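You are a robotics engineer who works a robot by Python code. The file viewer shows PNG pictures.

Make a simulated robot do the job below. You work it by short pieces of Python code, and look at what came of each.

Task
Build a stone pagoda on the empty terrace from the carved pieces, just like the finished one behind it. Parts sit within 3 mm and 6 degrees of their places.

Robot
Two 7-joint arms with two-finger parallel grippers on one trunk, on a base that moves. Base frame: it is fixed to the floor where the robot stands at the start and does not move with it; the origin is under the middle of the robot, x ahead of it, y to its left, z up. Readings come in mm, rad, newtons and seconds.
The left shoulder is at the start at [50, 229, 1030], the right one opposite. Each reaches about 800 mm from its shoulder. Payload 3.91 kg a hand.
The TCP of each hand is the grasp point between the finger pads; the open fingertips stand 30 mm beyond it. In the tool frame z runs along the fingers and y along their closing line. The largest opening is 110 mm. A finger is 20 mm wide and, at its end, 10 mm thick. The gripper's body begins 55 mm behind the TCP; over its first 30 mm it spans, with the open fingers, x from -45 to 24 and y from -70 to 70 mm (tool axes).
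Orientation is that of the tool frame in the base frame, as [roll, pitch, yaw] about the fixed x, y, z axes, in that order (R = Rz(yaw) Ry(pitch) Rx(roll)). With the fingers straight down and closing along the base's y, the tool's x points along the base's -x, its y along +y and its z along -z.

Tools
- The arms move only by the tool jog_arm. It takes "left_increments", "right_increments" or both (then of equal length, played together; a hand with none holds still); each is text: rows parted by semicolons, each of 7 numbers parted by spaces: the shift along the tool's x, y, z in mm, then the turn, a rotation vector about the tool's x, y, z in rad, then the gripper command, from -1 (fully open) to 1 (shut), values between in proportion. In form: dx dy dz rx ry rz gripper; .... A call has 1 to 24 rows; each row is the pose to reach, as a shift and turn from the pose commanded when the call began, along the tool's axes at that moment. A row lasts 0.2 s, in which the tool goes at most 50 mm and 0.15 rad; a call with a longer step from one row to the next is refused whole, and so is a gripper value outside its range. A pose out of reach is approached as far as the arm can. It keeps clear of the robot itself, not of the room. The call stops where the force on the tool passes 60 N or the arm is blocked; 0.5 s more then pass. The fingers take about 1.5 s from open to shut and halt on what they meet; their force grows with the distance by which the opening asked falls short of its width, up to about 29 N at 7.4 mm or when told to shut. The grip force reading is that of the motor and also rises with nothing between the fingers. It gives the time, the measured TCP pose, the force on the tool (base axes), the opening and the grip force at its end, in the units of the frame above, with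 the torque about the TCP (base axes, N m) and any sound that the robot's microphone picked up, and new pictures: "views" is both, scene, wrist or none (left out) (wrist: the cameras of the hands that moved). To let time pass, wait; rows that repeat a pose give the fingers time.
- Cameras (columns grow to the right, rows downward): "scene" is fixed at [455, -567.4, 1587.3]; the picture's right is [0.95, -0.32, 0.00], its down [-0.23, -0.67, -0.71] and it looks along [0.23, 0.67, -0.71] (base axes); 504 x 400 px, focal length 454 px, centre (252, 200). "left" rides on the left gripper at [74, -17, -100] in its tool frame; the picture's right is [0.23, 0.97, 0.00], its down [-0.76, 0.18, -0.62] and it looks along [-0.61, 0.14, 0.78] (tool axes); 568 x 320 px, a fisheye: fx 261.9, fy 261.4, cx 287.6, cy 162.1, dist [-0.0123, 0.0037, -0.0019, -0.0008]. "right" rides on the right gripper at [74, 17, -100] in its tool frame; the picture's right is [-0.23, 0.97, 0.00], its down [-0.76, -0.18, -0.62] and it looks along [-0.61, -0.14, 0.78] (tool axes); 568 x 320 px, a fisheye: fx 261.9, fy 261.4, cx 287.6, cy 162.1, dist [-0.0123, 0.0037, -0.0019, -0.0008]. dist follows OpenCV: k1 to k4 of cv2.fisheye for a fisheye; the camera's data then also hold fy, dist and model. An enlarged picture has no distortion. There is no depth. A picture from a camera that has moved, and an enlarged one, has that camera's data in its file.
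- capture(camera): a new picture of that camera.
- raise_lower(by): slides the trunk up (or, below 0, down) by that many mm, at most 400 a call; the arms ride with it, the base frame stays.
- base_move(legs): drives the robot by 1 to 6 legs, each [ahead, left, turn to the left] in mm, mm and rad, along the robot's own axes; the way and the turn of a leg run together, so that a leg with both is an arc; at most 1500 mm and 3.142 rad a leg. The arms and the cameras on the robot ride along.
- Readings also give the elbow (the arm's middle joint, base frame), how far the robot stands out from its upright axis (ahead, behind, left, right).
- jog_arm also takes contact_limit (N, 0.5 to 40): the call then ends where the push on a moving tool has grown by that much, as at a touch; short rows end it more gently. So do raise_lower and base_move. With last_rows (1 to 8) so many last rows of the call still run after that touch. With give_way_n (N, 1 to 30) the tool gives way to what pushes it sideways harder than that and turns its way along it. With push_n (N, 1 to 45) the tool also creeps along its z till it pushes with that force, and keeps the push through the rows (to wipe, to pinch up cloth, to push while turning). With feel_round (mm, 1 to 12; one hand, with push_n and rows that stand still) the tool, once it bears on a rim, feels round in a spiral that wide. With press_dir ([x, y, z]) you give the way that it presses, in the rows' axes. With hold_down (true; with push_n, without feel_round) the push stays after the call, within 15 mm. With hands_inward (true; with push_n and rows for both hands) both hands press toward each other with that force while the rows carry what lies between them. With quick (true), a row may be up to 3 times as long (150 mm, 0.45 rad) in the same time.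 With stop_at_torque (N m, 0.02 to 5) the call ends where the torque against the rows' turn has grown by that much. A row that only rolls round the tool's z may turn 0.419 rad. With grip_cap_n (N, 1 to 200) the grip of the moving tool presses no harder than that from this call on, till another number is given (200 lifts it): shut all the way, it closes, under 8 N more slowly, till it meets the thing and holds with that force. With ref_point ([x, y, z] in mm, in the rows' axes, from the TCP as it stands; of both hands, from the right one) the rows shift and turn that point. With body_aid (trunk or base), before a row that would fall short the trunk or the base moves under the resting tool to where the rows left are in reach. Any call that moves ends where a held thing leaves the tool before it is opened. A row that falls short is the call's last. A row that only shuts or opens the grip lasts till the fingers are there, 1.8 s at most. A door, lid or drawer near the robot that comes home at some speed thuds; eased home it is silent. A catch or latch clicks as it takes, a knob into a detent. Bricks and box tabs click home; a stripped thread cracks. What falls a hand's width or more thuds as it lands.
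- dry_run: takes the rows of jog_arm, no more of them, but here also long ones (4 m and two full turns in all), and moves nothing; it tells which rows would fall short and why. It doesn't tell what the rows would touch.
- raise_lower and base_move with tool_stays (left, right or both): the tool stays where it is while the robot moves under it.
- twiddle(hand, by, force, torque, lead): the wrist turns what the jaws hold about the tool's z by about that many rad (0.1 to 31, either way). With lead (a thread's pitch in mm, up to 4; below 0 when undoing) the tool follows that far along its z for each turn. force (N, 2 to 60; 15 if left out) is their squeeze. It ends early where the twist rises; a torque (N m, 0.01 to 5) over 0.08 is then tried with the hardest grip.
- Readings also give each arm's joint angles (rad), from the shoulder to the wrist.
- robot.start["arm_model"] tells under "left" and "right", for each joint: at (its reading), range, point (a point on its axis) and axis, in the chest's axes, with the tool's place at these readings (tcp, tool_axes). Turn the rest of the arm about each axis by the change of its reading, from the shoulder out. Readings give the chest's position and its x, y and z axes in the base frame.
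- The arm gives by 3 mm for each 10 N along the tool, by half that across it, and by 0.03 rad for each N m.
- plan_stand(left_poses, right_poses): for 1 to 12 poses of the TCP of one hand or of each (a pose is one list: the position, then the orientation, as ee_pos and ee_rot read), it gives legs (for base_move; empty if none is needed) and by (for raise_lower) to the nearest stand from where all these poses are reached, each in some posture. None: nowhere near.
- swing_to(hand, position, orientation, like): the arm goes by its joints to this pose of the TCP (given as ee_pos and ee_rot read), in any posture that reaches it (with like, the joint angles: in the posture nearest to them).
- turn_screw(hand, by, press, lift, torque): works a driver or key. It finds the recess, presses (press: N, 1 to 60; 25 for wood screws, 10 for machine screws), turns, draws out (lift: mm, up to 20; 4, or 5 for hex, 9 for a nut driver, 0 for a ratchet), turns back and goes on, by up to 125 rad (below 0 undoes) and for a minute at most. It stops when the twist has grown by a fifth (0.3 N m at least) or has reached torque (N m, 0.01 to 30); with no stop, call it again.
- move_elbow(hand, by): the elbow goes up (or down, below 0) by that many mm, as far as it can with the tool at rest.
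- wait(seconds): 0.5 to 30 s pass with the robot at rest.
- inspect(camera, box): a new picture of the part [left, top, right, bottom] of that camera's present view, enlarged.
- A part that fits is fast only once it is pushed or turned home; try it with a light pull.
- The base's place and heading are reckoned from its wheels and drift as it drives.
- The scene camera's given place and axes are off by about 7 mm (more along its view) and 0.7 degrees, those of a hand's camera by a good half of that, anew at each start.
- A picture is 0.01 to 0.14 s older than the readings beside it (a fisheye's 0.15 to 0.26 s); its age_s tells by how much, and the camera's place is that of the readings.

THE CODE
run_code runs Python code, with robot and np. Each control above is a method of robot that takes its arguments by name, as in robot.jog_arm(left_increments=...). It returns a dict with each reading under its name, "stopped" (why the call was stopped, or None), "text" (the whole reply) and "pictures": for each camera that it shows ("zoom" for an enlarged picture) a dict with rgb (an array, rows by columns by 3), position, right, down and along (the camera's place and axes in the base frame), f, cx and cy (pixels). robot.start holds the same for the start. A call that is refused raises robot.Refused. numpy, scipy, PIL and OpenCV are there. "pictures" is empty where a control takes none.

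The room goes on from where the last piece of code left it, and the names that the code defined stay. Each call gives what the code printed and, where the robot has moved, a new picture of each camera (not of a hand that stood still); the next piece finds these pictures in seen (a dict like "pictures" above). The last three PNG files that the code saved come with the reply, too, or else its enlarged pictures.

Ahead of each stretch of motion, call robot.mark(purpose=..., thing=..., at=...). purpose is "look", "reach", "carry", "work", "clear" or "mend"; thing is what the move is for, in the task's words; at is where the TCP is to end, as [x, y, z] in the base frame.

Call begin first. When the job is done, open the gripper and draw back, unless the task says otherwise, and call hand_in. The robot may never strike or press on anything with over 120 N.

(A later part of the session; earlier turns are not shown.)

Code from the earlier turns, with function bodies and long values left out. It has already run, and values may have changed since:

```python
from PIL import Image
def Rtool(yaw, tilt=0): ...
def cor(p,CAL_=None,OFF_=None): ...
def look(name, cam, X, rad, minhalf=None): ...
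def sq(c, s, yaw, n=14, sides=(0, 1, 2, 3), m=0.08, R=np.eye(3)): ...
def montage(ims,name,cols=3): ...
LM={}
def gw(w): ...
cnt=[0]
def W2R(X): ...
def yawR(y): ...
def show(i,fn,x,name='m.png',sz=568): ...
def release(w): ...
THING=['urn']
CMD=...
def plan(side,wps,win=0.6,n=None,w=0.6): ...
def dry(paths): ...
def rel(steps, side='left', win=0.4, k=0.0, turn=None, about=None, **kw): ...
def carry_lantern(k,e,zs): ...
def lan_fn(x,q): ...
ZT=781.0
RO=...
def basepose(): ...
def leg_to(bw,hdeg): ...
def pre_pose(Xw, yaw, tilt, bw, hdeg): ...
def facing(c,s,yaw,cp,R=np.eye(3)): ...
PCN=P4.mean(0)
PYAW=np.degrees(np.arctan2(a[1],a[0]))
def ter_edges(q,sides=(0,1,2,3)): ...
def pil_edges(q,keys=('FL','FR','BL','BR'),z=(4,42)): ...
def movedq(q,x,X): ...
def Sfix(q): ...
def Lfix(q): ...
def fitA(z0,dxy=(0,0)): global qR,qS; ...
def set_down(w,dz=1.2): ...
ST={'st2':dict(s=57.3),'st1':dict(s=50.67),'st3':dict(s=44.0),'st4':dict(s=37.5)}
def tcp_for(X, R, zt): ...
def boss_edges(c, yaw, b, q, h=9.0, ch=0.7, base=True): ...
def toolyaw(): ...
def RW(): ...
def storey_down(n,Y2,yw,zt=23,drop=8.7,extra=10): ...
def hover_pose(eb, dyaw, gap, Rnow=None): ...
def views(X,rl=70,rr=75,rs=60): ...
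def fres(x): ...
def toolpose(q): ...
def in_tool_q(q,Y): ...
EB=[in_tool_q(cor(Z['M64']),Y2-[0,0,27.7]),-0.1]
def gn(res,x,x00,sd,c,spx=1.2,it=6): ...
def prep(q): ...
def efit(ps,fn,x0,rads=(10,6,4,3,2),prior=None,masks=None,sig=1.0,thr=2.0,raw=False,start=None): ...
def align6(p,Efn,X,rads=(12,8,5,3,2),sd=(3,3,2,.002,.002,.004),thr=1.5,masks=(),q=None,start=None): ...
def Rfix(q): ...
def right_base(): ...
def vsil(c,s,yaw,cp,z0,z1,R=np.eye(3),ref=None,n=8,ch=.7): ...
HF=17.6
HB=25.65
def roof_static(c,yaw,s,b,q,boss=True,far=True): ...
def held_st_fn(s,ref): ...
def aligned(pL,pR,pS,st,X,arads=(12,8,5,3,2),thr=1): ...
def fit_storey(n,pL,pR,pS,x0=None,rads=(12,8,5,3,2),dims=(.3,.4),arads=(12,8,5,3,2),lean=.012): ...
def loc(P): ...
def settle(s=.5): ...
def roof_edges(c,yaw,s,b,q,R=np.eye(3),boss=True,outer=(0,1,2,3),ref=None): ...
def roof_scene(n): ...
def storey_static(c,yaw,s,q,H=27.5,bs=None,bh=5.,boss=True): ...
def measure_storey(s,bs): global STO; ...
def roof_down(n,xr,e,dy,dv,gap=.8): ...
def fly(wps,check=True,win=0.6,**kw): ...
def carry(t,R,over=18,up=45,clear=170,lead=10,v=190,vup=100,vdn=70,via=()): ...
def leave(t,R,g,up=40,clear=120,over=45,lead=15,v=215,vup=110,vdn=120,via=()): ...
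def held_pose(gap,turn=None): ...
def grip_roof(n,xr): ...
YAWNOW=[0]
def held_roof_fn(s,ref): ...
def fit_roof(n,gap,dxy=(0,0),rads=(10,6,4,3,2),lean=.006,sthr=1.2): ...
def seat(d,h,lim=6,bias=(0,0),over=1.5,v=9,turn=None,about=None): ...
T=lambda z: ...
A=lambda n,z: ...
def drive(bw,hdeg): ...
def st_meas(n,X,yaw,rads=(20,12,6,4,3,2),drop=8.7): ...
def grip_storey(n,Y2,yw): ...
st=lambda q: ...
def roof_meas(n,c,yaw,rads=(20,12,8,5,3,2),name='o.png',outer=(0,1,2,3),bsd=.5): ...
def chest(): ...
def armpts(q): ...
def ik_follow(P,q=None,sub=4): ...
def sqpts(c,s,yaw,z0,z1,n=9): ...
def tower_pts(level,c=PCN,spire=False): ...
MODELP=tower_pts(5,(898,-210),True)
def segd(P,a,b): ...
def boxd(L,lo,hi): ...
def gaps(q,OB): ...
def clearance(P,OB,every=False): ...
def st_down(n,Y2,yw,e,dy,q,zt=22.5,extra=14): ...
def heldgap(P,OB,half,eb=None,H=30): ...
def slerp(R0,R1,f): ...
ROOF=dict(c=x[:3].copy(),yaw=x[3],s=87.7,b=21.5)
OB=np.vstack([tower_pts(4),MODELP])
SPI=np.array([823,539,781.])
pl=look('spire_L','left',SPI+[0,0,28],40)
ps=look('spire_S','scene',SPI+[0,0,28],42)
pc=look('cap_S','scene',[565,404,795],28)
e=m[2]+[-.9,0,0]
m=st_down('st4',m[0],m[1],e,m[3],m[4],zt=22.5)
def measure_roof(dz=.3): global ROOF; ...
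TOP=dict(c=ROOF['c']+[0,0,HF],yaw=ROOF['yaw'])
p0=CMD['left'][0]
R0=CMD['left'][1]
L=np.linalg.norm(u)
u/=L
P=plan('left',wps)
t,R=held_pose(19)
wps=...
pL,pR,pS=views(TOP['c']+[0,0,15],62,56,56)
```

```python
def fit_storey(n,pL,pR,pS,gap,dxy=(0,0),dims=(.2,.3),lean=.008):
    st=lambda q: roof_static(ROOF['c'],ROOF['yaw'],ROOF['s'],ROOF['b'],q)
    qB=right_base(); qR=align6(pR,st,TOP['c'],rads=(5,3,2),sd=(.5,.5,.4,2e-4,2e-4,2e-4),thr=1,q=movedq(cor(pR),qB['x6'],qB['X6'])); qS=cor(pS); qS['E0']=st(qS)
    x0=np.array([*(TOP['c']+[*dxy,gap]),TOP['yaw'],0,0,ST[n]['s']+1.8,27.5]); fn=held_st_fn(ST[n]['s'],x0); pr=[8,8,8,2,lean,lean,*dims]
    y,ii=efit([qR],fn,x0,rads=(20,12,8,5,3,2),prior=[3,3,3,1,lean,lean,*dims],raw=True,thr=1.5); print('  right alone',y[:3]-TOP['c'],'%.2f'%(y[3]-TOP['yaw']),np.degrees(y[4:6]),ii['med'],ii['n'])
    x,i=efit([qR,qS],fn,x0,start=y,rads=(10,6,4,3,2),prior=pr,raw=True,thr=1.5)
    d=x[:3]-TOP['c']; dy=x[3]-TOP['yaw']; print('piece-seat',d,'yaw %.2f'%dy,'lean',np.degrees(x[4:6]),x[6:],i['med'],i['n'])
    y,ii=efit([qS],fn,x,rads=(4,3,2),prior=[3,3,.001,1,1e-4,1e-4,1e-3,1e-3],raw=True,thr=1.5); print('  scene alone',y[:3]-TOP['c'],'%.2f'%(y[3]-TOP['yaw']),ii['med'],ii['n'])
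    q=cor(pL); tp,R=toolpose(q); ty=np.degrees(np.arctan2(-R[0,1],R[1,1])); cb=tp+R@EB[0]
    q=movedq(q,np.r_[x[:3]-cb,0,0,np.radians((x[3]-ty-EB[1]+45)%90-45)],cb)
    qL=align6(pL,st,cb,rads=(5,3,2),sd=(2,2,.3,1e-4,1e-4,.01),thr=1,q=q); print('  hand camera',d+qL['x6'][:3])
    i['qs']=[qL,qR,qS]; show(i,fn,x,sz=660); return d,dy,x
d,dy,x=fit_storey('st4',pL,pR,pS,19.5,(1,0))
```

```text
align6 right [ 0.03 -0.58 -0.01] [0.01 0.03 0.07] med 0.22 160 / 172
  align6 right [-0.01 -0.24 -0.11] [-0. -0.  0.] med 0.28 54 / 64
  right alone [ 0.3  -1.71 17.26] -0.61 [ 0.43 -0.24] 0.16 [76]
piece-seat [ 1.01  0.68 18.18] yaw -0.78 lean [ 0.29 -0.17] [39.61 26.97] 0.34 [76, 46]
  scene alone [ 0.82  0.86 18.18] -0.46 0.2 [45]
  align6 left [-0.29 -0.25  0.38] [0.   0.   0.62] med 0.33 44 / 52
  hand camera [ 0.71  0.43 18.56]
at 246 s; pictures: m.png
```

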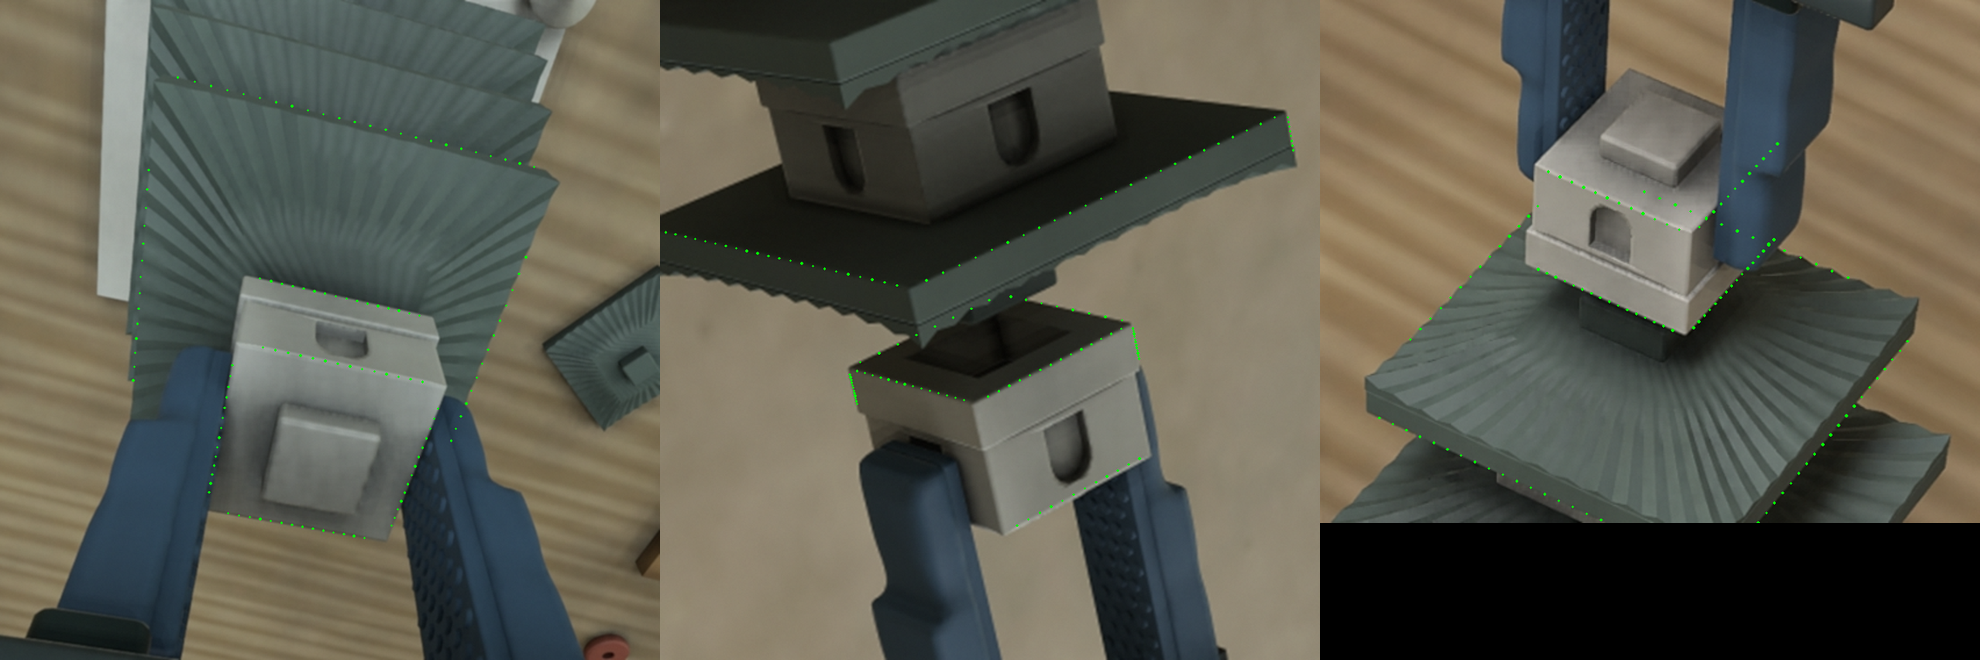

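```python
d=np.array([.85,.6,18.4])
r=seat(d,8,lim=6,bias=(1.0,-.3),over=1.2)
pL,pR,pS=views(TOP['c']+[0,0,8],62,56,56)
d,dy,x=fit_storey('st4',pL,pR,pS,0.,(.3,0))
```

```text
left t 248.6 pos [ 704.7   -1.7 1052.3] yaw 37.28 z [0.0016, 0.0045, -1.0] F [-0.3, -0.5, -0.2] T [0.04, -0.01, 0.0] w 37.4 gf 29.0
   q [1.838, 0.771, -1.559, 1.862, 1.812, -1.707, 1.759] elbow [555.0, 253.7, 1193.1] chest [276.2, -176.8, 1134.4]
   err [  1.43  -0.05   2.32   4.49  -1.59 -11.14] F [-0.3, -0.5, -0.2]
   moved [  0.3  -0.1 -18. ] asked [  0.15  -0.9  -19.6 ]
  align6 right [ 0.05 -0.49 -0.15] [0.02 0.04 0.06] med 0.20 159 / 172
  align6 right [ 0.02 -0.3  -0.06] [-0. -0.  0.] med 0.23 55 / 64
  right alone [ 0.96 -0.19  0.41] -0.84 [-0.   0.3] 0.32 [47]
piece-seat [ 0.58 -1.3   0.08] yaw -1.35 lean [-0.36  0.3 ] [39.38 26.96] 0.29 [47, 43]
  scene alone [ 0.35 -1.05  0.08] -0.95 0.1 [43]
  align6 left [-0.69  0.01  0.12] [ 0.    0.   -0.26] med 0.84 37 / 52
  hand camera [-0.11 -1.29  0.2 ]
at 249 s; pictures: scene, left, m.png
```

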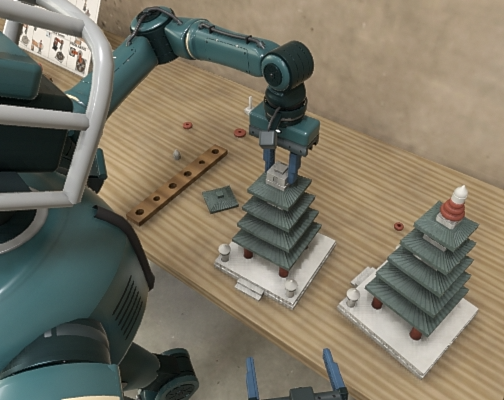

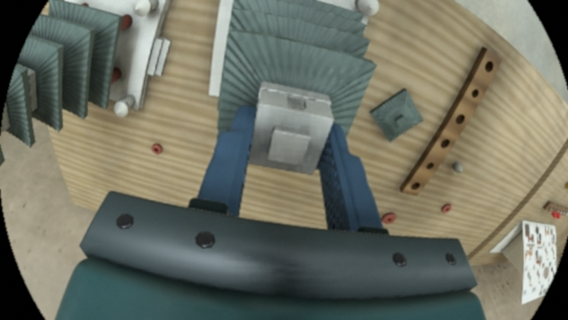

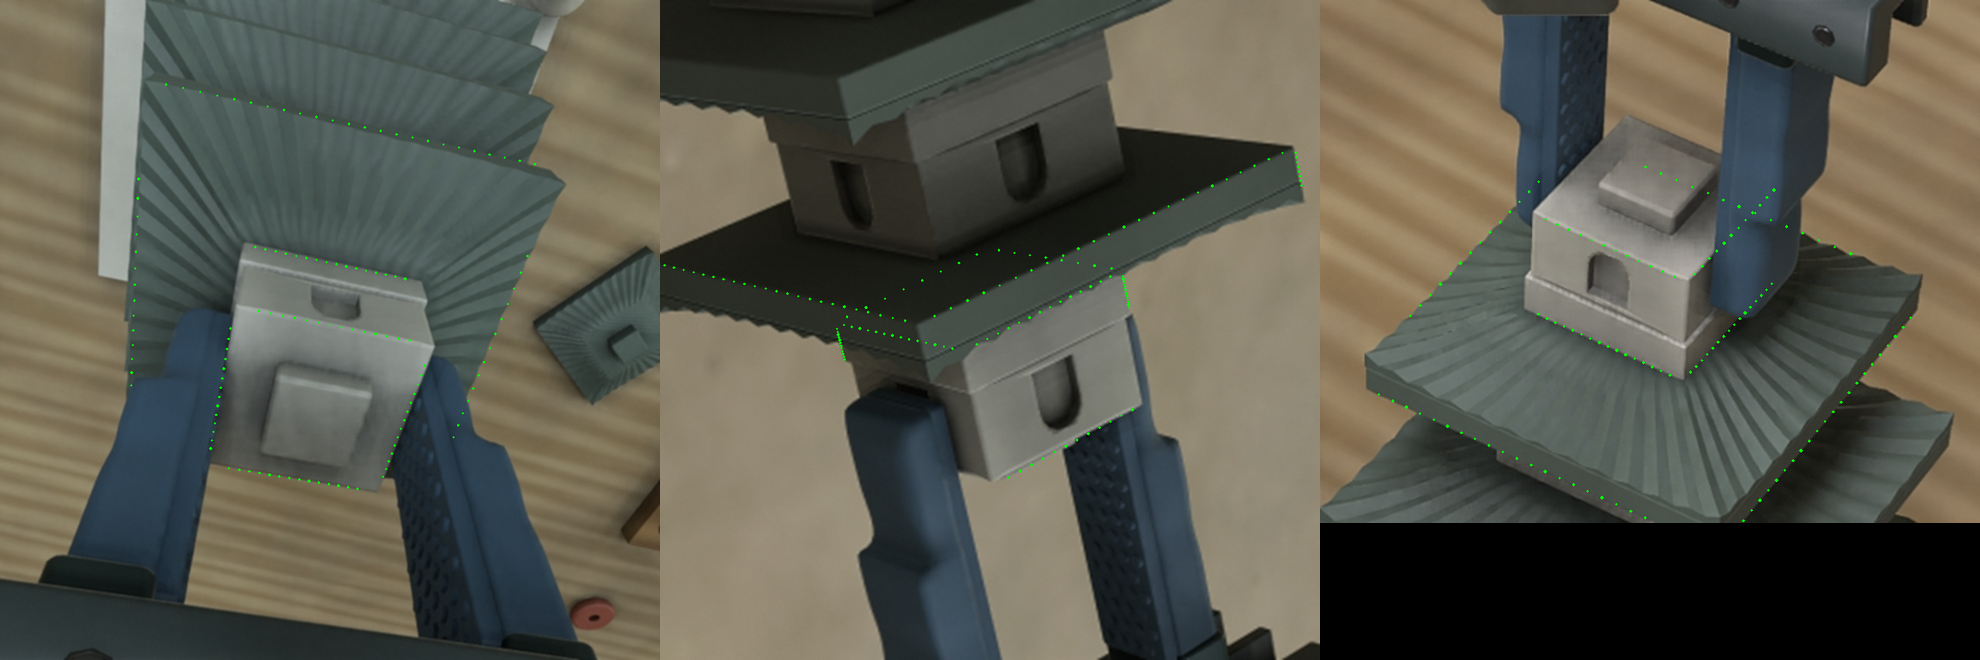

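```python
STO=dict(c=TOP['c']+[.5,-.8,0],yaw=TOP['yaw']-.8)
RO['roofD']['b']=15.5
im=roof_scene('roofD'); im.save('s.png')
tE=W2R(np.array([*LM['roofD'][:2],868.]))+[-2,0,0]; RE=Rtool(yawR(RO['roofD']['yaw'])); p0=CMD['left'][0]; R0=CMD['left'][1]
u=(tE-p0)*[1,1,0]; u/=np.linalg.norm(u)
wps=[(p0+[0,0,40],None,None,110),(p0+u*105+[0,0,38],slerp(R0,RE,.4),None,200),(tE-u*20+[0,0,110],RE,gw(40),200),(tE+[0,0,20],RE,None,150),(tE,None,None,100)]
OB=np.vstack([tower_pts(4),sqpts(PCN,38,PYAW,1009,1036,5),sqpts(PCN,19,PYAW,1036,1042,3),MODELP]); P=plan('left',wps); clearance(P[4:],OB); print([(p-p0).round(1).tolist() for p,_,_ in P[:5]]); hg=heldgap(P,OB,42,eb=np.array([0,0,30.])); print(hg); assert hg[4:].min()>15
release(54)
THING[0]='top roof'
robot.mark(purpose='reach',thing=THING[0],at=(tE-[0,0,41]).tolist())
r=fly(wps)
m=roof_meas('roofD',[*LM['roofD'][:2],ZT],RO['roofD']['yaw'],bsd=1.)
measure_storey(37.6,19)
```

```text
roofD [631.93 208.02   1.48  71.86] 0.14 [80]
least gaps upper/fore/wrist/body/cam/fingers [270. 128.  94.  64. 131.  47.] rows [ 0 11  0 11  0  0] end elbow [ 384.  357. 1127.] q [ 1.5   1.45 -1.76  2.05  1.44 -1.35  0.64] short 0.0
[[0.0, -0.0, 2.4], [-0.0, 0.0, 12.1], [-1.7, 4.9, 26.5], [-7.6, 22.7, 36.5], [-17.8, 53.2, 38.7]]
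[ 0.  0.  4. 14. 17. 31. 44. 53. 71. 86. 90. 92. 90. 78. 74. 72.]
left t 249.7 pos [ 703.8   -1.3 1050.5] yaw 37.28 z [0.0016, 0.0045, -1.0] F [-0.7, -0.3, 0.4] T [-0.02, 0.01, 0.03] w 54.0 gf 0.1
   q [1.836, 0.773, -1.559, 1.862, 1.81, -1.705, 1.759] elbow [555.0, 253.7, 1193.1] chest [276.2, -176.8, 1134.4]
16 rows; every row is in reach
left t 253.3 pos [636.9 205.6 867.8] yaw 1.18 z [0.0011, -0.0046, -1.0] F [0.1, 0.7, 0.2] T [0.01, 0.02, -0.05] w 39.9 gf 0.1
   q [1.412, 1.44, -1.672, 2.032, 1.438, -1.346, 0.627] elbow [386.9, 358.5, 1127.3] chest [276.1, -176.8, 1137.5]
   err [ 2.76  0.69 -0.2  -4.57 -1.1  -1.07] F [0.1, 0.7, 0.2]
  no near eave [631.73 208.34 780.59   1.3   16.56] 0.28
roof [632.02 208.33 780.28   1.26  16.77] 0.38 [117] flat top in tool [-0.58 -1.28 69.44] gap 41.4 yaw-tool -0.02
  align6 right [ 0.09 -0.45 -0.16] [0.02 0.04 0.06] med 0.22 159 / 172
storey [  -0.69    0.23 1008.47] yaw -0.44 [37.81 27.13 20.04  6.2 ] 0.34 [66, 104]
at 254 s; pictures: scene, left, s.png, o.png, m.png
```

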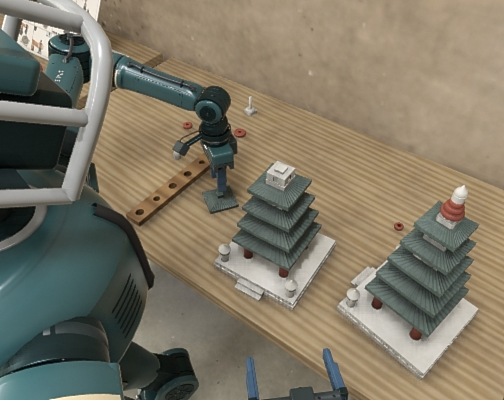

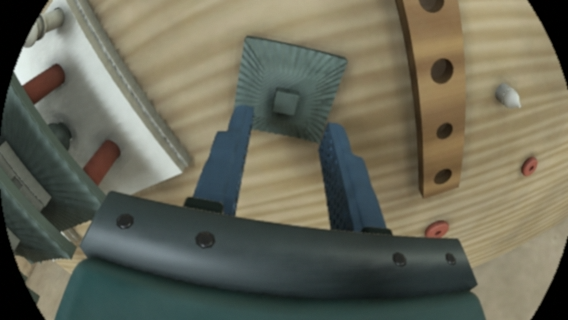

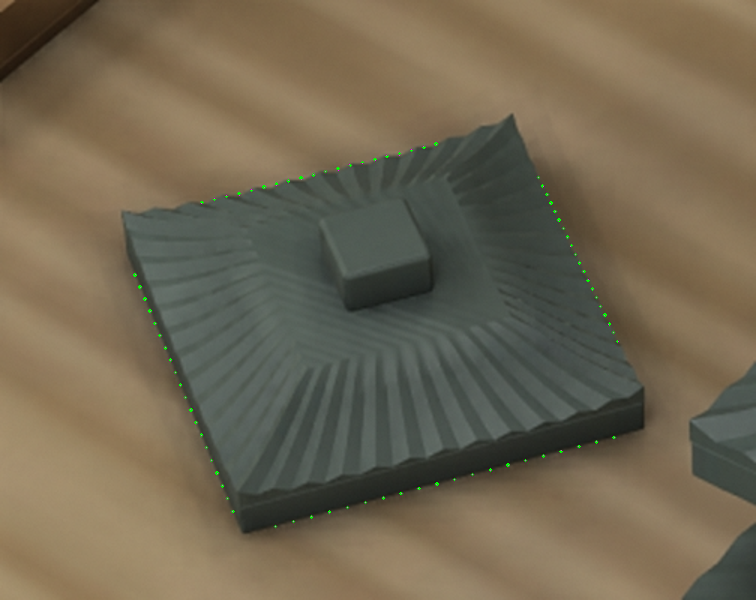

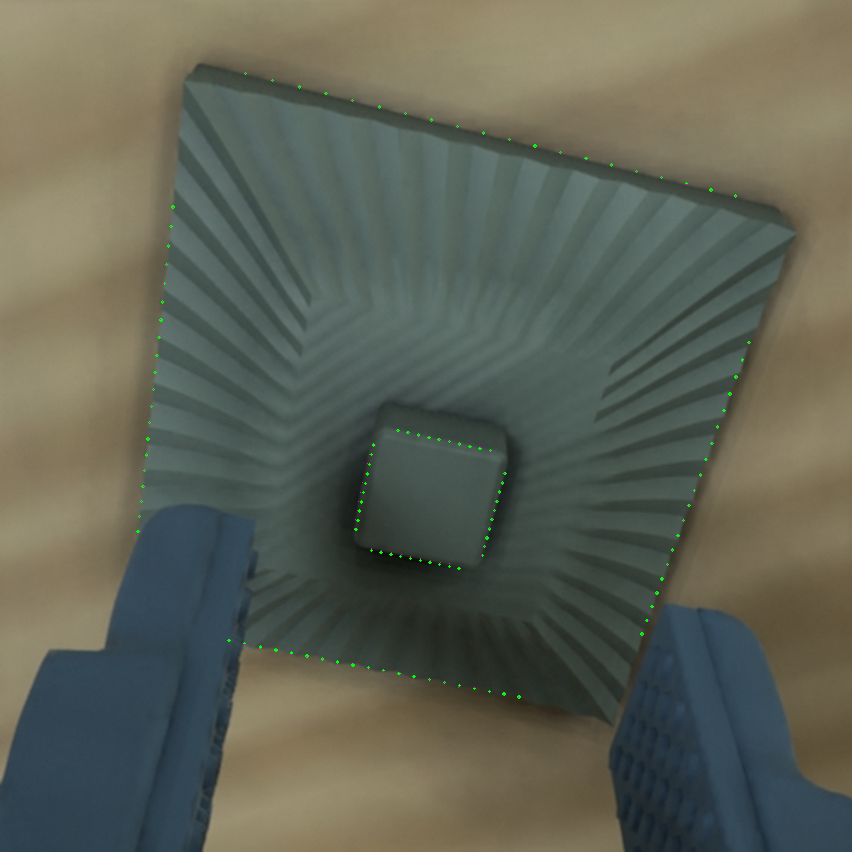

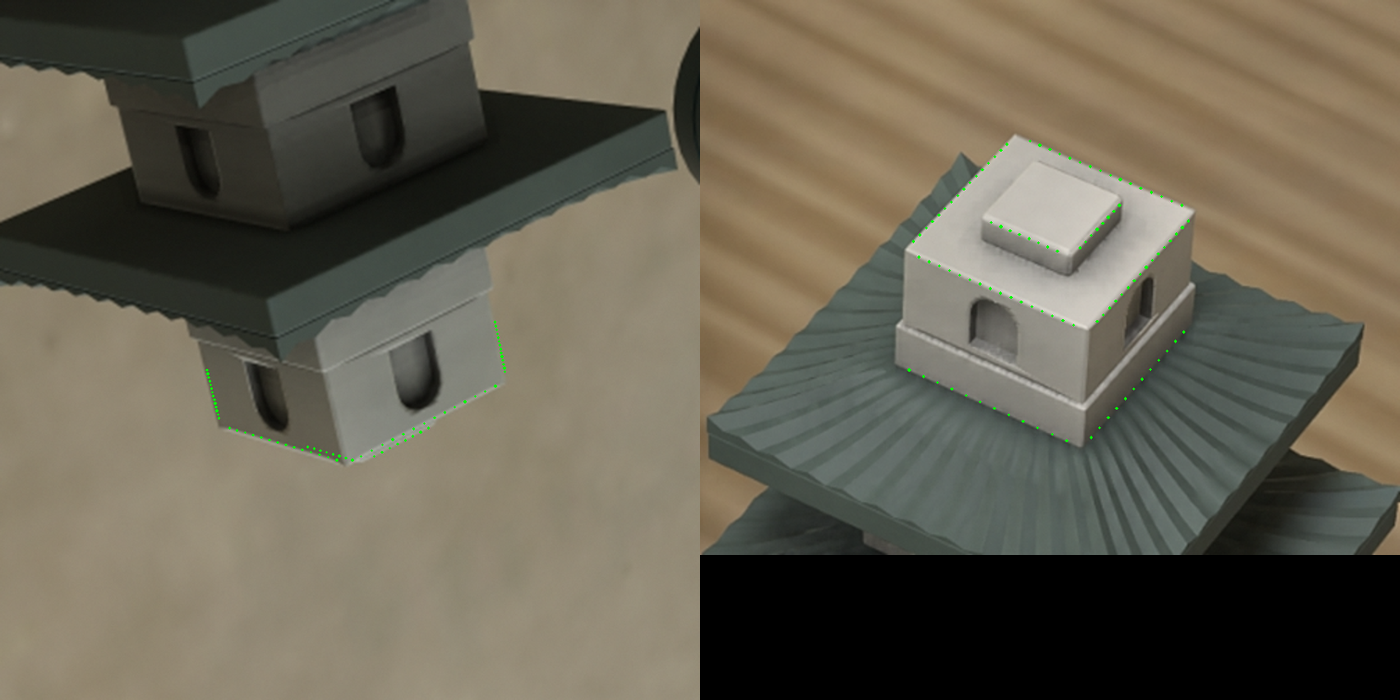

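```python
pc=look('cap_L','left',[565,404,795],25); ps=look('spire_S','scene',SPI+[0,0,28],42); pm=look('model_top_S','scene',[898,-210,1085],62)
montage([Image.fromarray(p['rgb']).resize((660,660*p['rgb'].shape[0]//p['rgb'].shape[1]),Image.LANCZOS) for p in(pc,ps,pm)],'r.png')
RO['roofD']['b']=16.
m=roof_down('roofD',m[0],m[1],m[2],m[3]+[.7,.7,0],gap=1.0)
```

```text
err [ 3.11 -0.42 -0.07 -3.61  0.93 -7.06] F [-0.2, 1.2, 0.0]
   moved [  1.8  -2.1 -40.6] asked [  1.34  -0.89 -40.43]
  no near eave [631.91 208.46 780.83   1.26  16.05] 0.34
roof [632.02 208.47 780.73   1.22  16.02] 0.25 [102] flat top in tool [ 0.88  0.66 29.39] gap 1.4 yaw-tool 0.25
at 257 s; pictures: scene, left, r.png, o.png
```

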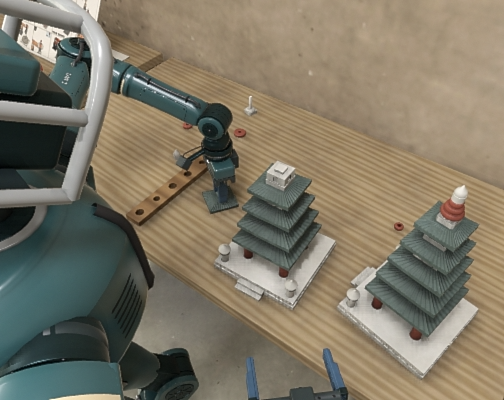

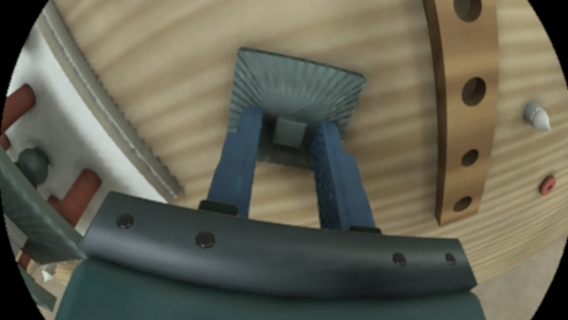

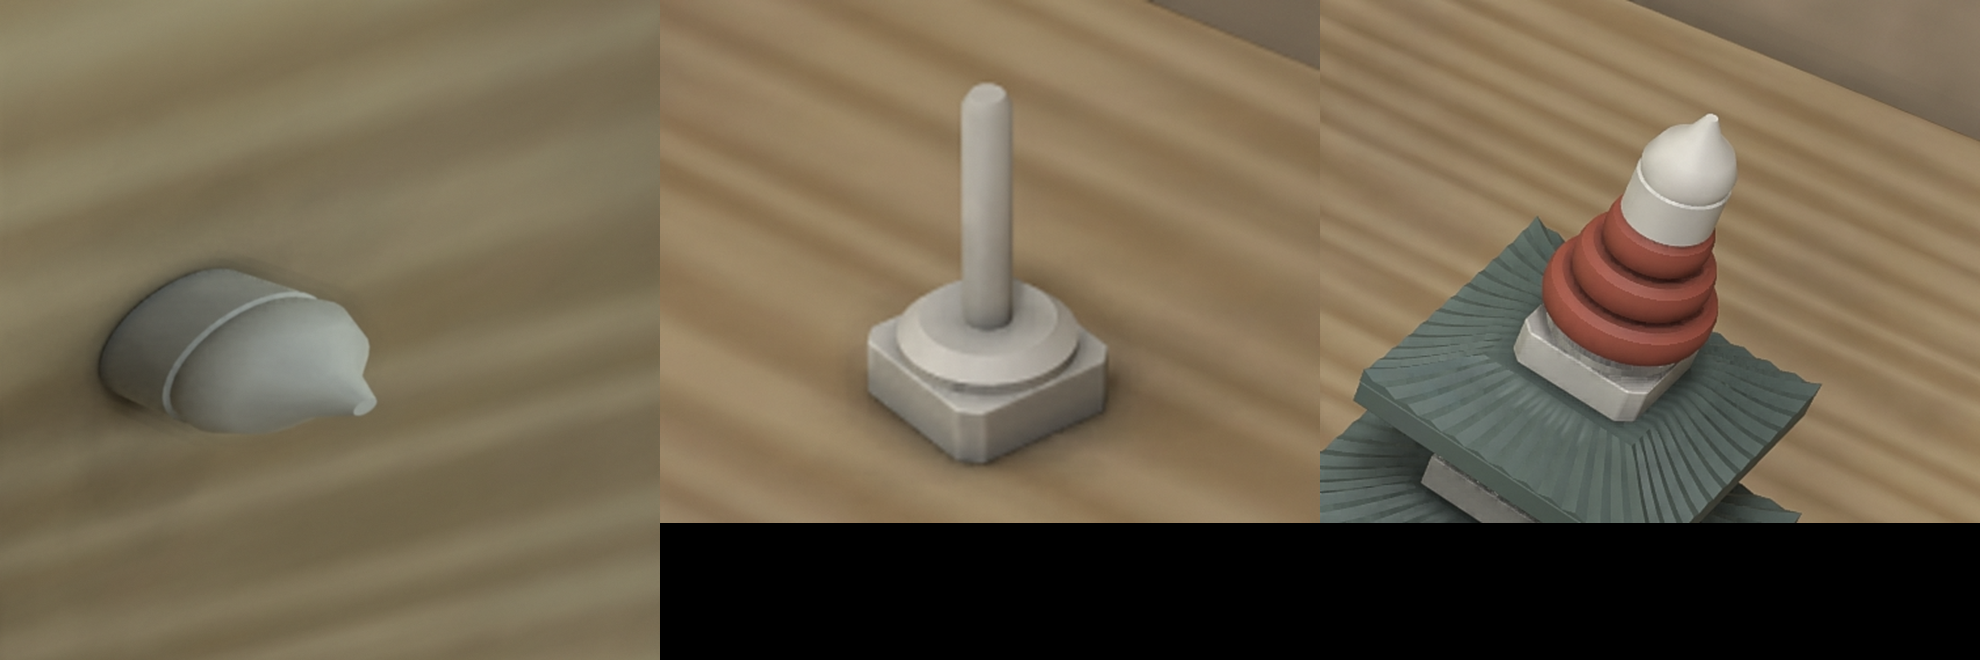

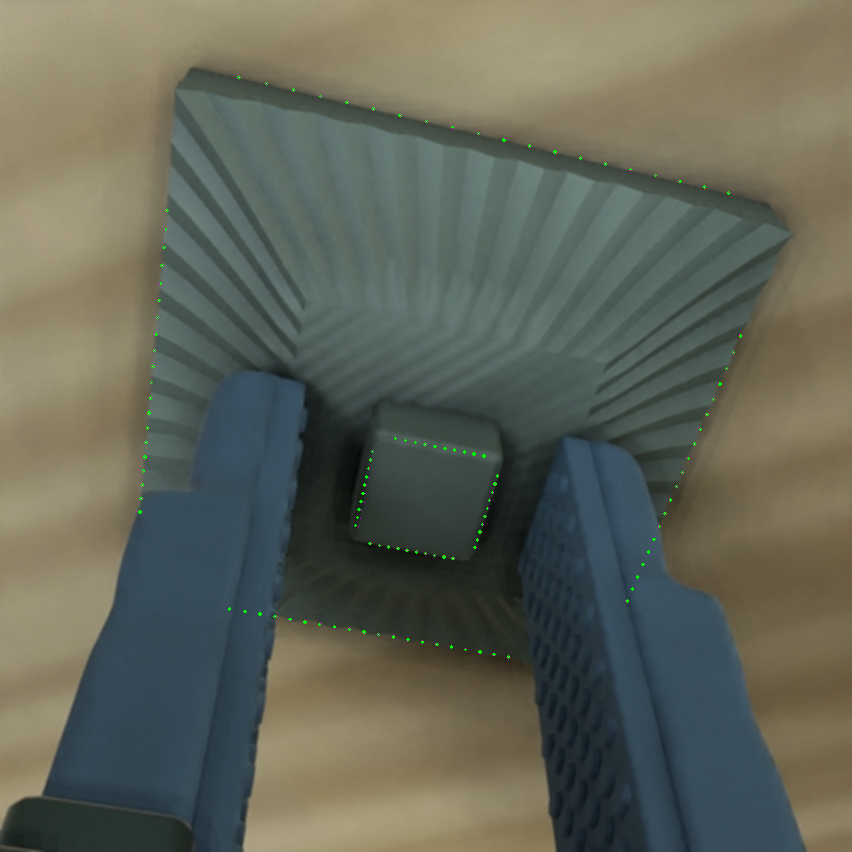

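```python
xr=grip_roof('roofD',m[0])
cnt[0]+=1; X=STO['c']+[0,0,16]; pR=look('R%d'%cnt[0],'right',X,42); pS=look('S%d'%cnt[0],'scene',X,38); qB=right_base(); qR=movedq(cor(pR),qB['x6'],qB['X6']); qS=cor(pS)
qR=align6(pR,lambda q: roof_static(ROOF['c'],ROOF['yaw'],ROOF['s'],ROOF['b'],q,boss=False),X,rads=(5,3,2),sd=(.5,.5,.4,2e-4,2e-4,2e-4),thr=1,q=qR)
fn=lambda x,q: storey_static(x[:3],x[3],x[4],q,x[5],x[6],x[7],boss=q['cam']!='right')
x,i=efit([qR,qS],fn,[*STO['c'][:2],1009.05,STO['yaw'],37.7,27.4,19,6],rads=(10,8,5,3,2),prior=[1,1,.1,.7,.2,.1,.5,.3],raw=True,thr=1); show(i,fn,x,sz=700)
print('storey',x[:3]-[PCN[0],PCN[1],0],'yaw %.2f'%(x[3]-PYAW),x[4:],i['med'],i['n']); STO=dict(c=x[:3].copy(),yaw=x[3],s=x[4],H=x[5],bs=x[6],bh=x[7])
TOP=dict(c=STO['c']+[0,0,STO['H']],yaw=STO['yaw']); print(TOP)
t,R=held_pose(17); p0=CMD['left'][0]; R0=CMD['left'][1]; print(t,p0)
u=(t-p0)*[1,1,0]; L=np.linalg.norm(u); u/=L
wps=[(p0+[0,0,45],None,None,100),(np.array([*(p0+u*25)[:2],1030.]),slerp(R0,R,.5),None,190),(np.array([*(t-u*125)[:2],t[2]+14]),slerp(R0,R,.8),None,190),(t-u*10+[0,0,14],R,None,180),(t,None,None,70)]
P=plan('left',wps); clearance(P,OB); print(heldgap(P,OB,51)); print(dry({'left':P}))
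```

```text
left t 257.4 pos [638.6 203.6 827.6] yaw 0.84 z [-0.0009, -0.0036, -1.0] F [-0.4, 0.2, 0.1] T [0.07, 0.02, 0.02] w 15.5 gf 29.0
   q [1.332, 1.396, -1.71, 1.986, 1.375, -1.244, 0.641] elbow [396.8, 357.1, 1115.8] chest [276.1, -176.8, 1137.5]
  no near eave [632.14 208.07 780.73   1.1   16.01] 0.42
roof [632.14 208.06 780.7    1.09  16.02] 0.22 [95] flat top in tool [ 0.84  0.22 29.5 ] gap 1.5 yaw-tool 0.11
EB [array([ 0.87,  0.27, 47.1 ]), np.float64(0.10732047573874581)]
  align6 right [ 0.04 -0.38 -0.15] [0.01 0.04 0.07] med 0.22 159 / 172
  align6 right [-0.08 -0.22 -0.01] [ 0. -0. -0.] med 0.27 54 / 64
storey [  -0.85   -0.09 1008.83] yaw -0.34 [37.8  27.17 19.46  5.78] 0.29 [56, 104]
{'c': array([ 699.85,    1.97, 1036.  ]), 'yaw': np.float64(37.79586739154275)}
[ 704.     -0.94 1100.11] [635.49 204.02 827.57]
least gaps upper/fore/wrist/body/cam/fingers [247. 119.  95.  56. 136.  58.] rows [16  0  0  0  5 16] end elbow [ 559.  247. 1202.] q [ 1.83  0.74 -1.41  1.8   1.84 -1.85  1.77] short 0.0
[54. 54. 54. 61. 79. 82. 82. 77. 67. 57. 51. 34. 25. 22. 17. 12. 11.]
['every row is in reach']
at 258 s; pictures: scene, left, o.png, m.png
```

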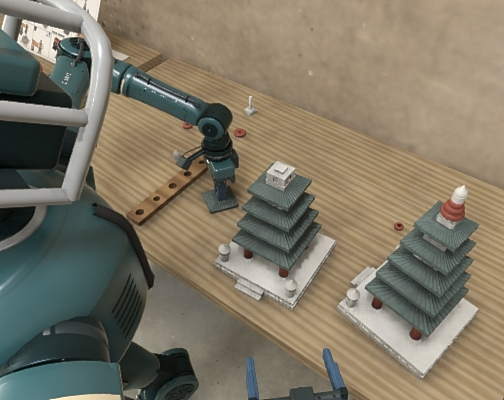

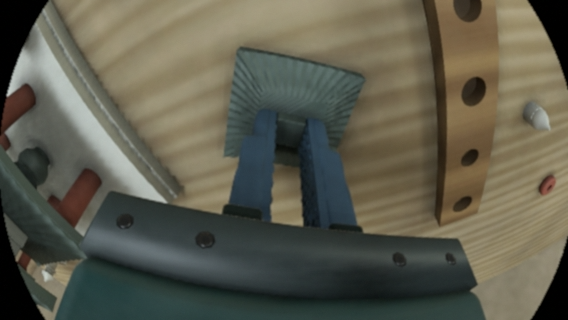

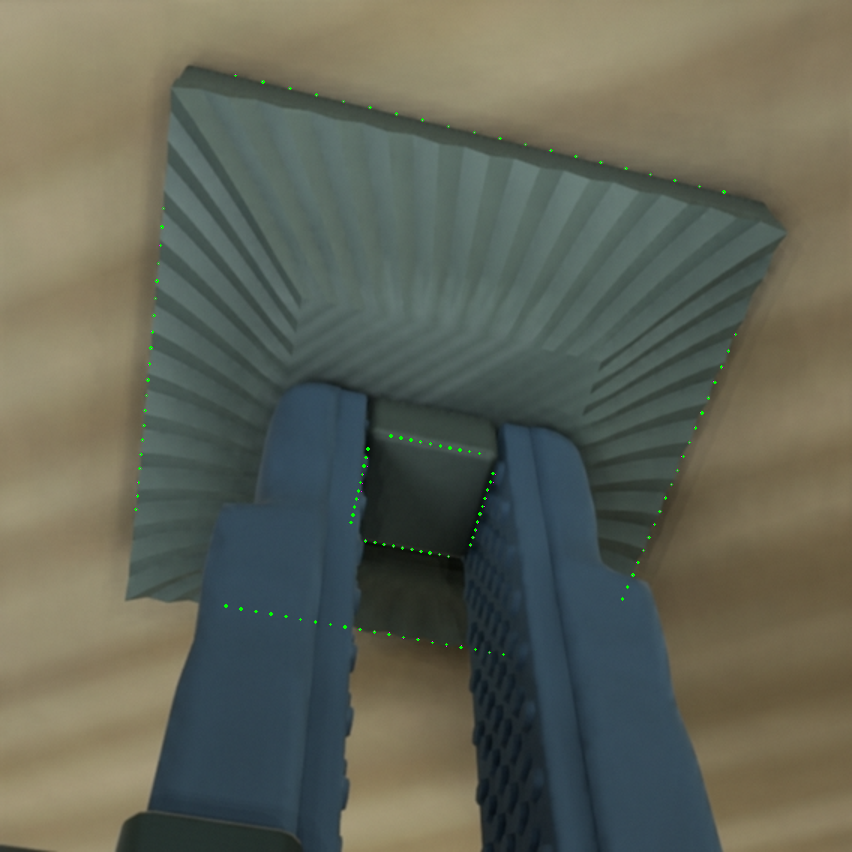

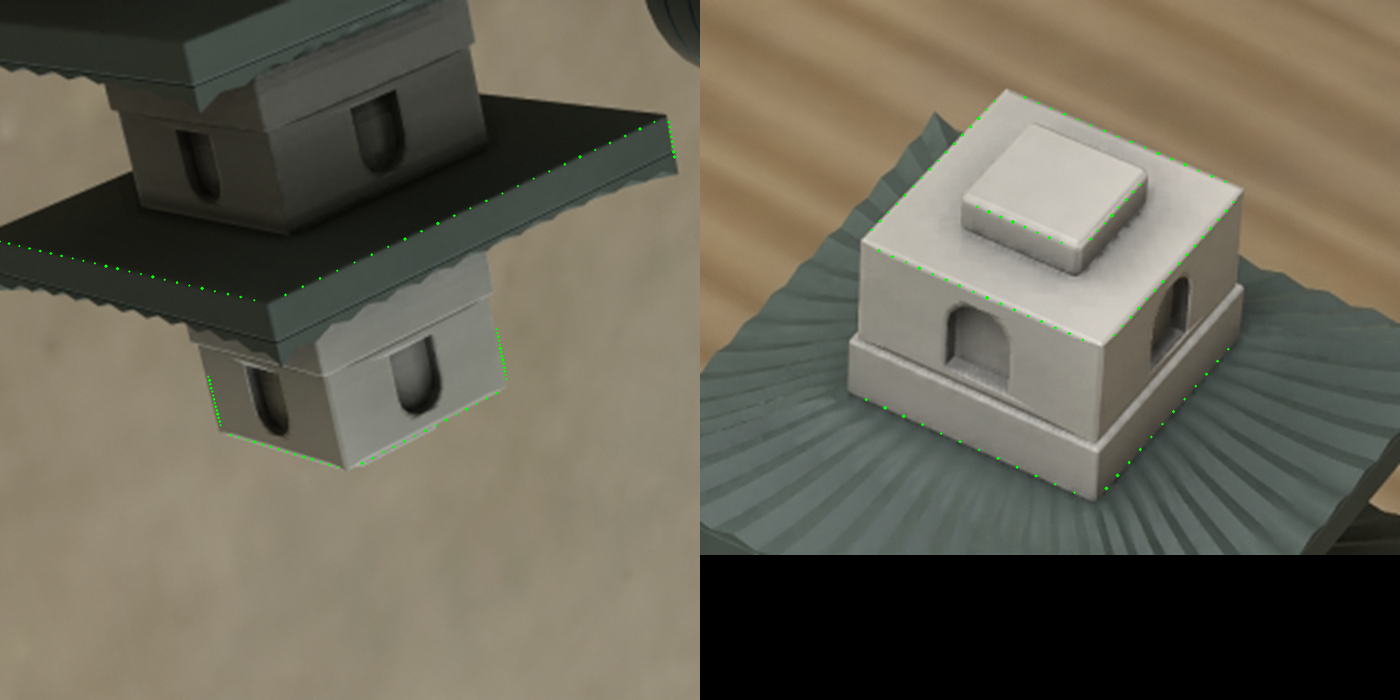

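```python
RO['roofD']['b']=15.6
robot.mark(purpose='carry',thing=THING[0],at=(t-[0,0,17]).tolist())
fly(wps)
d,dy,x=fit_roof('roofD',17)
```

```text
17 rows; every row is in reach
left t 261.6 pos [ 704.8   -1.4 1101.3] yaw 37.68 z [0.0046, -0.001, -1.0] F [0.3, -0.5, -2.0] T [0.02, 0.0, 0.03] w 15.5 gf 29.0
   q [1.901, 0.745, -1.489, 1.794, 1.88, -1.806, 1.754] elbow [553.7, 247.2, 1213.0] chest [276.7, -175.8, 1133.7]
   err [ 0.8  -0.46  1.19 -1.   -4.57 -4.77] F [0.3, -0.5, -2.0]
  align6 right [ 0.06 -0.58 -0.14] [0.01 0.04 0.07] med 0.21 162 / 172
  align6 right [-0.34  0.29  0.04] [ 0. -0.  0.] med 0.20 57 / 72
  right alone [-0.15  0.97 17.84] -0.01 [ 0.19 -0.04] 0.18
piece-seat [-0.47 -0.01 17.42] yaw 0.36 lean [ 0.05 -0.06] [71.67] 0.27 [79, 72]
  scene alone [-0.54 -0.01 17.42] 0.42 0.18 [72]
  align6 left [-0.65 -0.51 -0.  ] [-0.    0.    0.14] med 0.18 24 / 24
  hand camera: forward shift -0.82
at 262 s; pictures: scene, left, m.png
```

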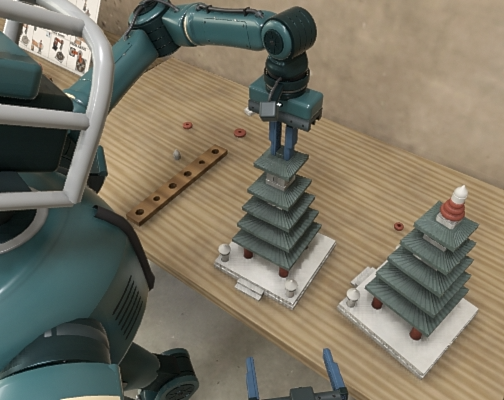

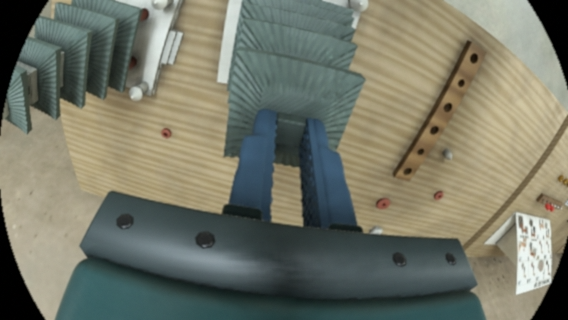

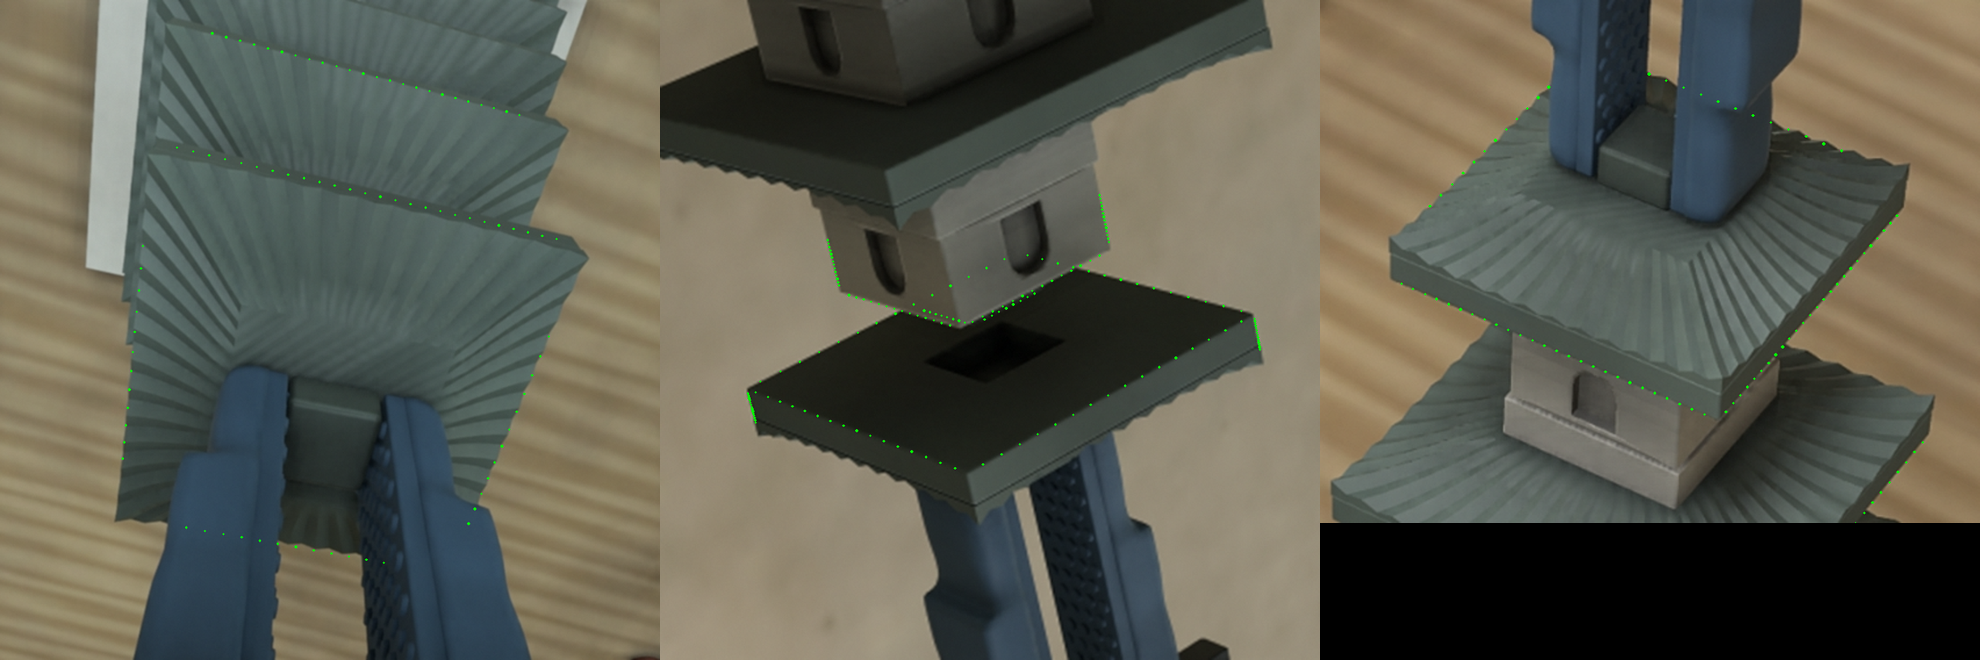

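```python
r=seat(d,6,lim=6,bias=(.4,.3),over=.9)
d,dy,x=fit_roof('roofD',0.3)
```

```text
left t 264.8 pos [ 704.8   -1.  1086.6] yaw 37.68 z [0.003, -0.0022, -1.0] F [-0.3, -0.1, -2.9] T [-0.02, 0.01, -0.02] w 15.5 gf 28.4
   q [1.873, 0.754, -1.496, 1.81, 1.857, -1.785, 1.756] elbow [552.7, 248.0, 1205.4] chest [276.7, -175.8, 1133.6]
STOPPED stopped in row 11 (left hand): the force on the tool changed by as much as was asked; the commanded pose now lies on the row's line, as far along as the tool got
    ["stopped in row 11 (left hand): the force on the tool changed by as much as was asked; the commanded pose now lies on the row's line, as far along as the tool got"]
   err [ 0.    0.    0.   -2.23 -2.99 -4.77] F [-0.3, -0.1, -2.9]
   moved [  0.1   0.4 -14.7] asked [  0.88   0.31 -18.32]
  align6 right [ 0.04 -0.48 -0.11] [0.01 0.05 0.07] med 0.23 160 / 172
  align6 right [-0.48  0.28 -0.  ] [0. 0. 0.] med 0.10 28 / 28
  right alone [0.88 0.8  3.89] 0.13 [0.18 0.02] 0.15
piece-seat [0.8  0.37 3.72] yaw 0.47 lean [ 0.11 -0.  ] [71.7] 0.27 [78, 70]
  scene alone [0.89 0.38 3.72] 0.55 0.21 [70]
  align6 left [-0.79 -0.62 -0.  ] [-0.    0.   -0.01] med 0.20 24 / 24
  hand camera: forward shift -1.00
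at 265 s; pictures: scene, left, m.png
```

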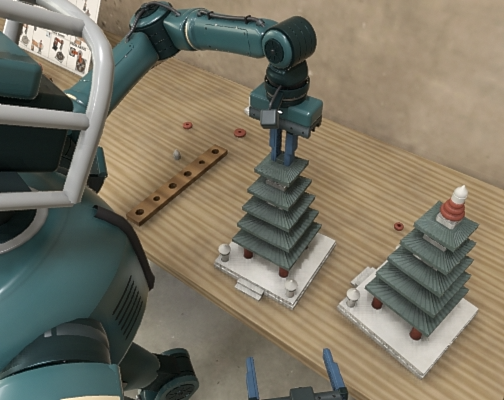

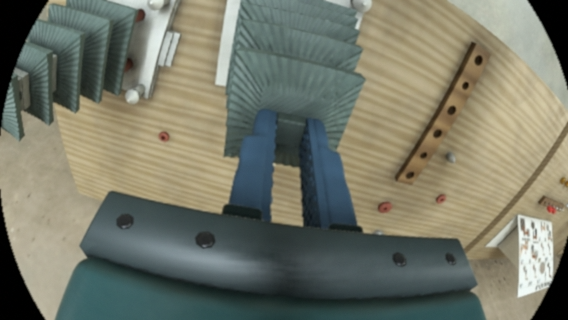

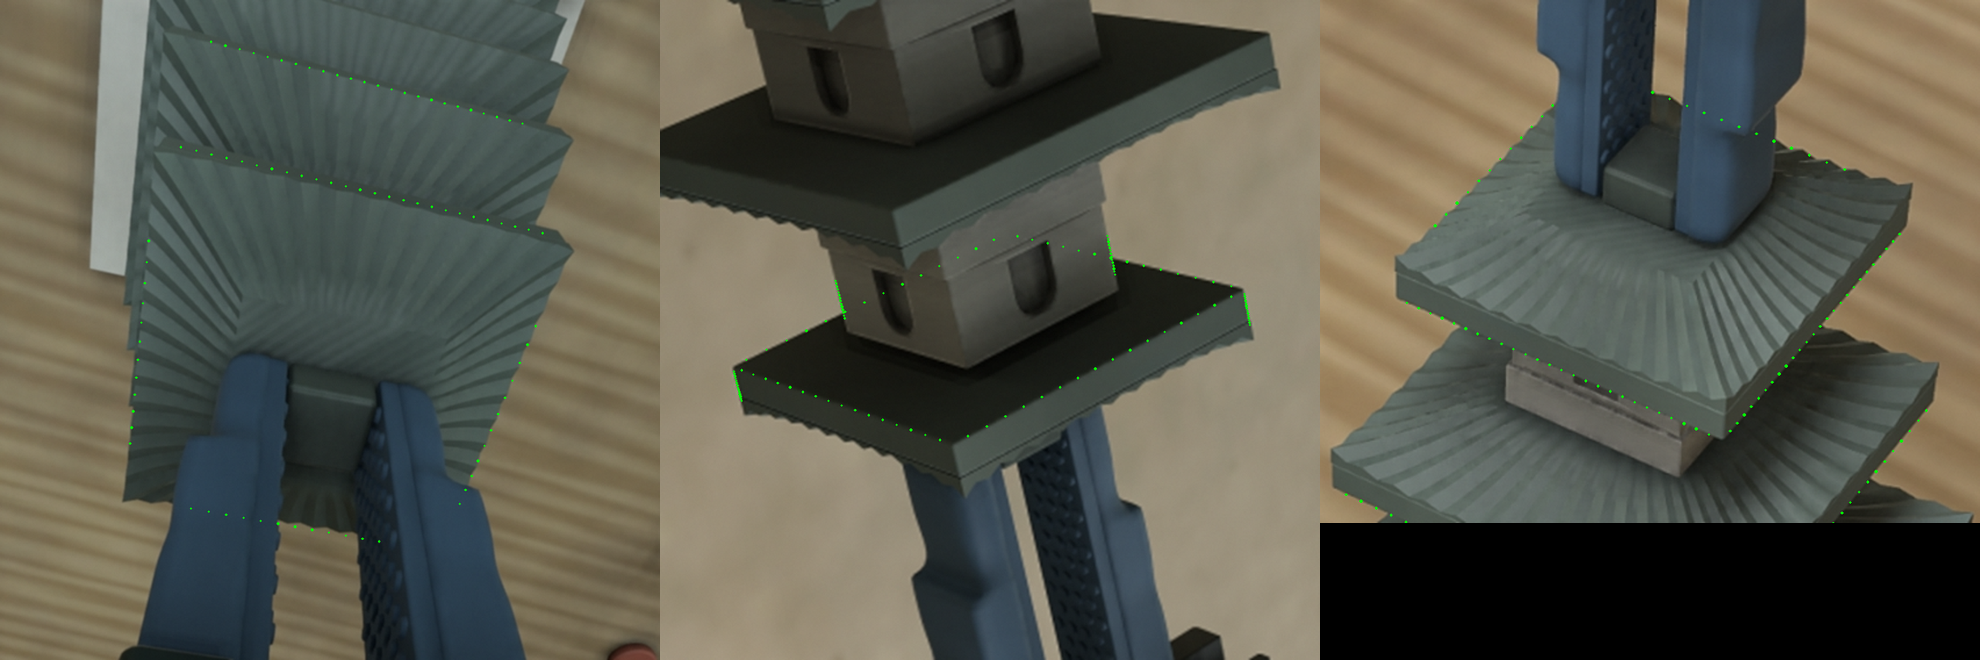

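```python
r=rel([([-.7,-.35,-.8],None,5),([-.7,-.35,-4.3],None,6)],contact_limit=6); settle()
d,dy,x=fit_roof('roofD',0.4)
```

```text
left t 266.8 pos [ 705.2   -0.3 1083.5] yaw 37.68 z [0.003, -0.0022, -1.0] F [-0.1, 0.0, 2.5] T [0.01, 0.04, 0.0] w 15.5 gf 28.7
   q [1.866, 0.756, -1.497, 1.815, 1.85, -1.778, 1.756] elbow [556.6, 252.5, 1205.6] chest [276.5, -175.9, 1133.8]
   err [ 1.1   1.05  1.2  -2.23 -2.99 -4.77] F [-0.1, 0.0, 2.5]
   moved [ 0.4  0.7 -3.3] asked [-0.7  -0.35 -4.3 ]
  align6 right [-0.   -0.55 -0.1 ] [0.03 0.04 0.06] med 0.23 162 / 172
  align6 right [-0.32  0.35 -0.  ] [0. 0. 0.] med 0.29 28 / 28
  right alone [0.95 0.93 0.55] 0.13 [0.18 0.05] 0.15
piece-seat [0.81 0.35 0.31] yaw 0.50 lean [0.1  0.05] [71.7] 0.23 [77, 71]
  scene alone [0.83 0.35 0.31] 0.58 0.23 [71]
  align6 left [-0.84 -0.66 -0.  ] [-0.    0.   -0.07] med 0.27 24 / 24
  hand camera: forward shift -1.07
at 267 s; pictures: scene, left, m.png
```

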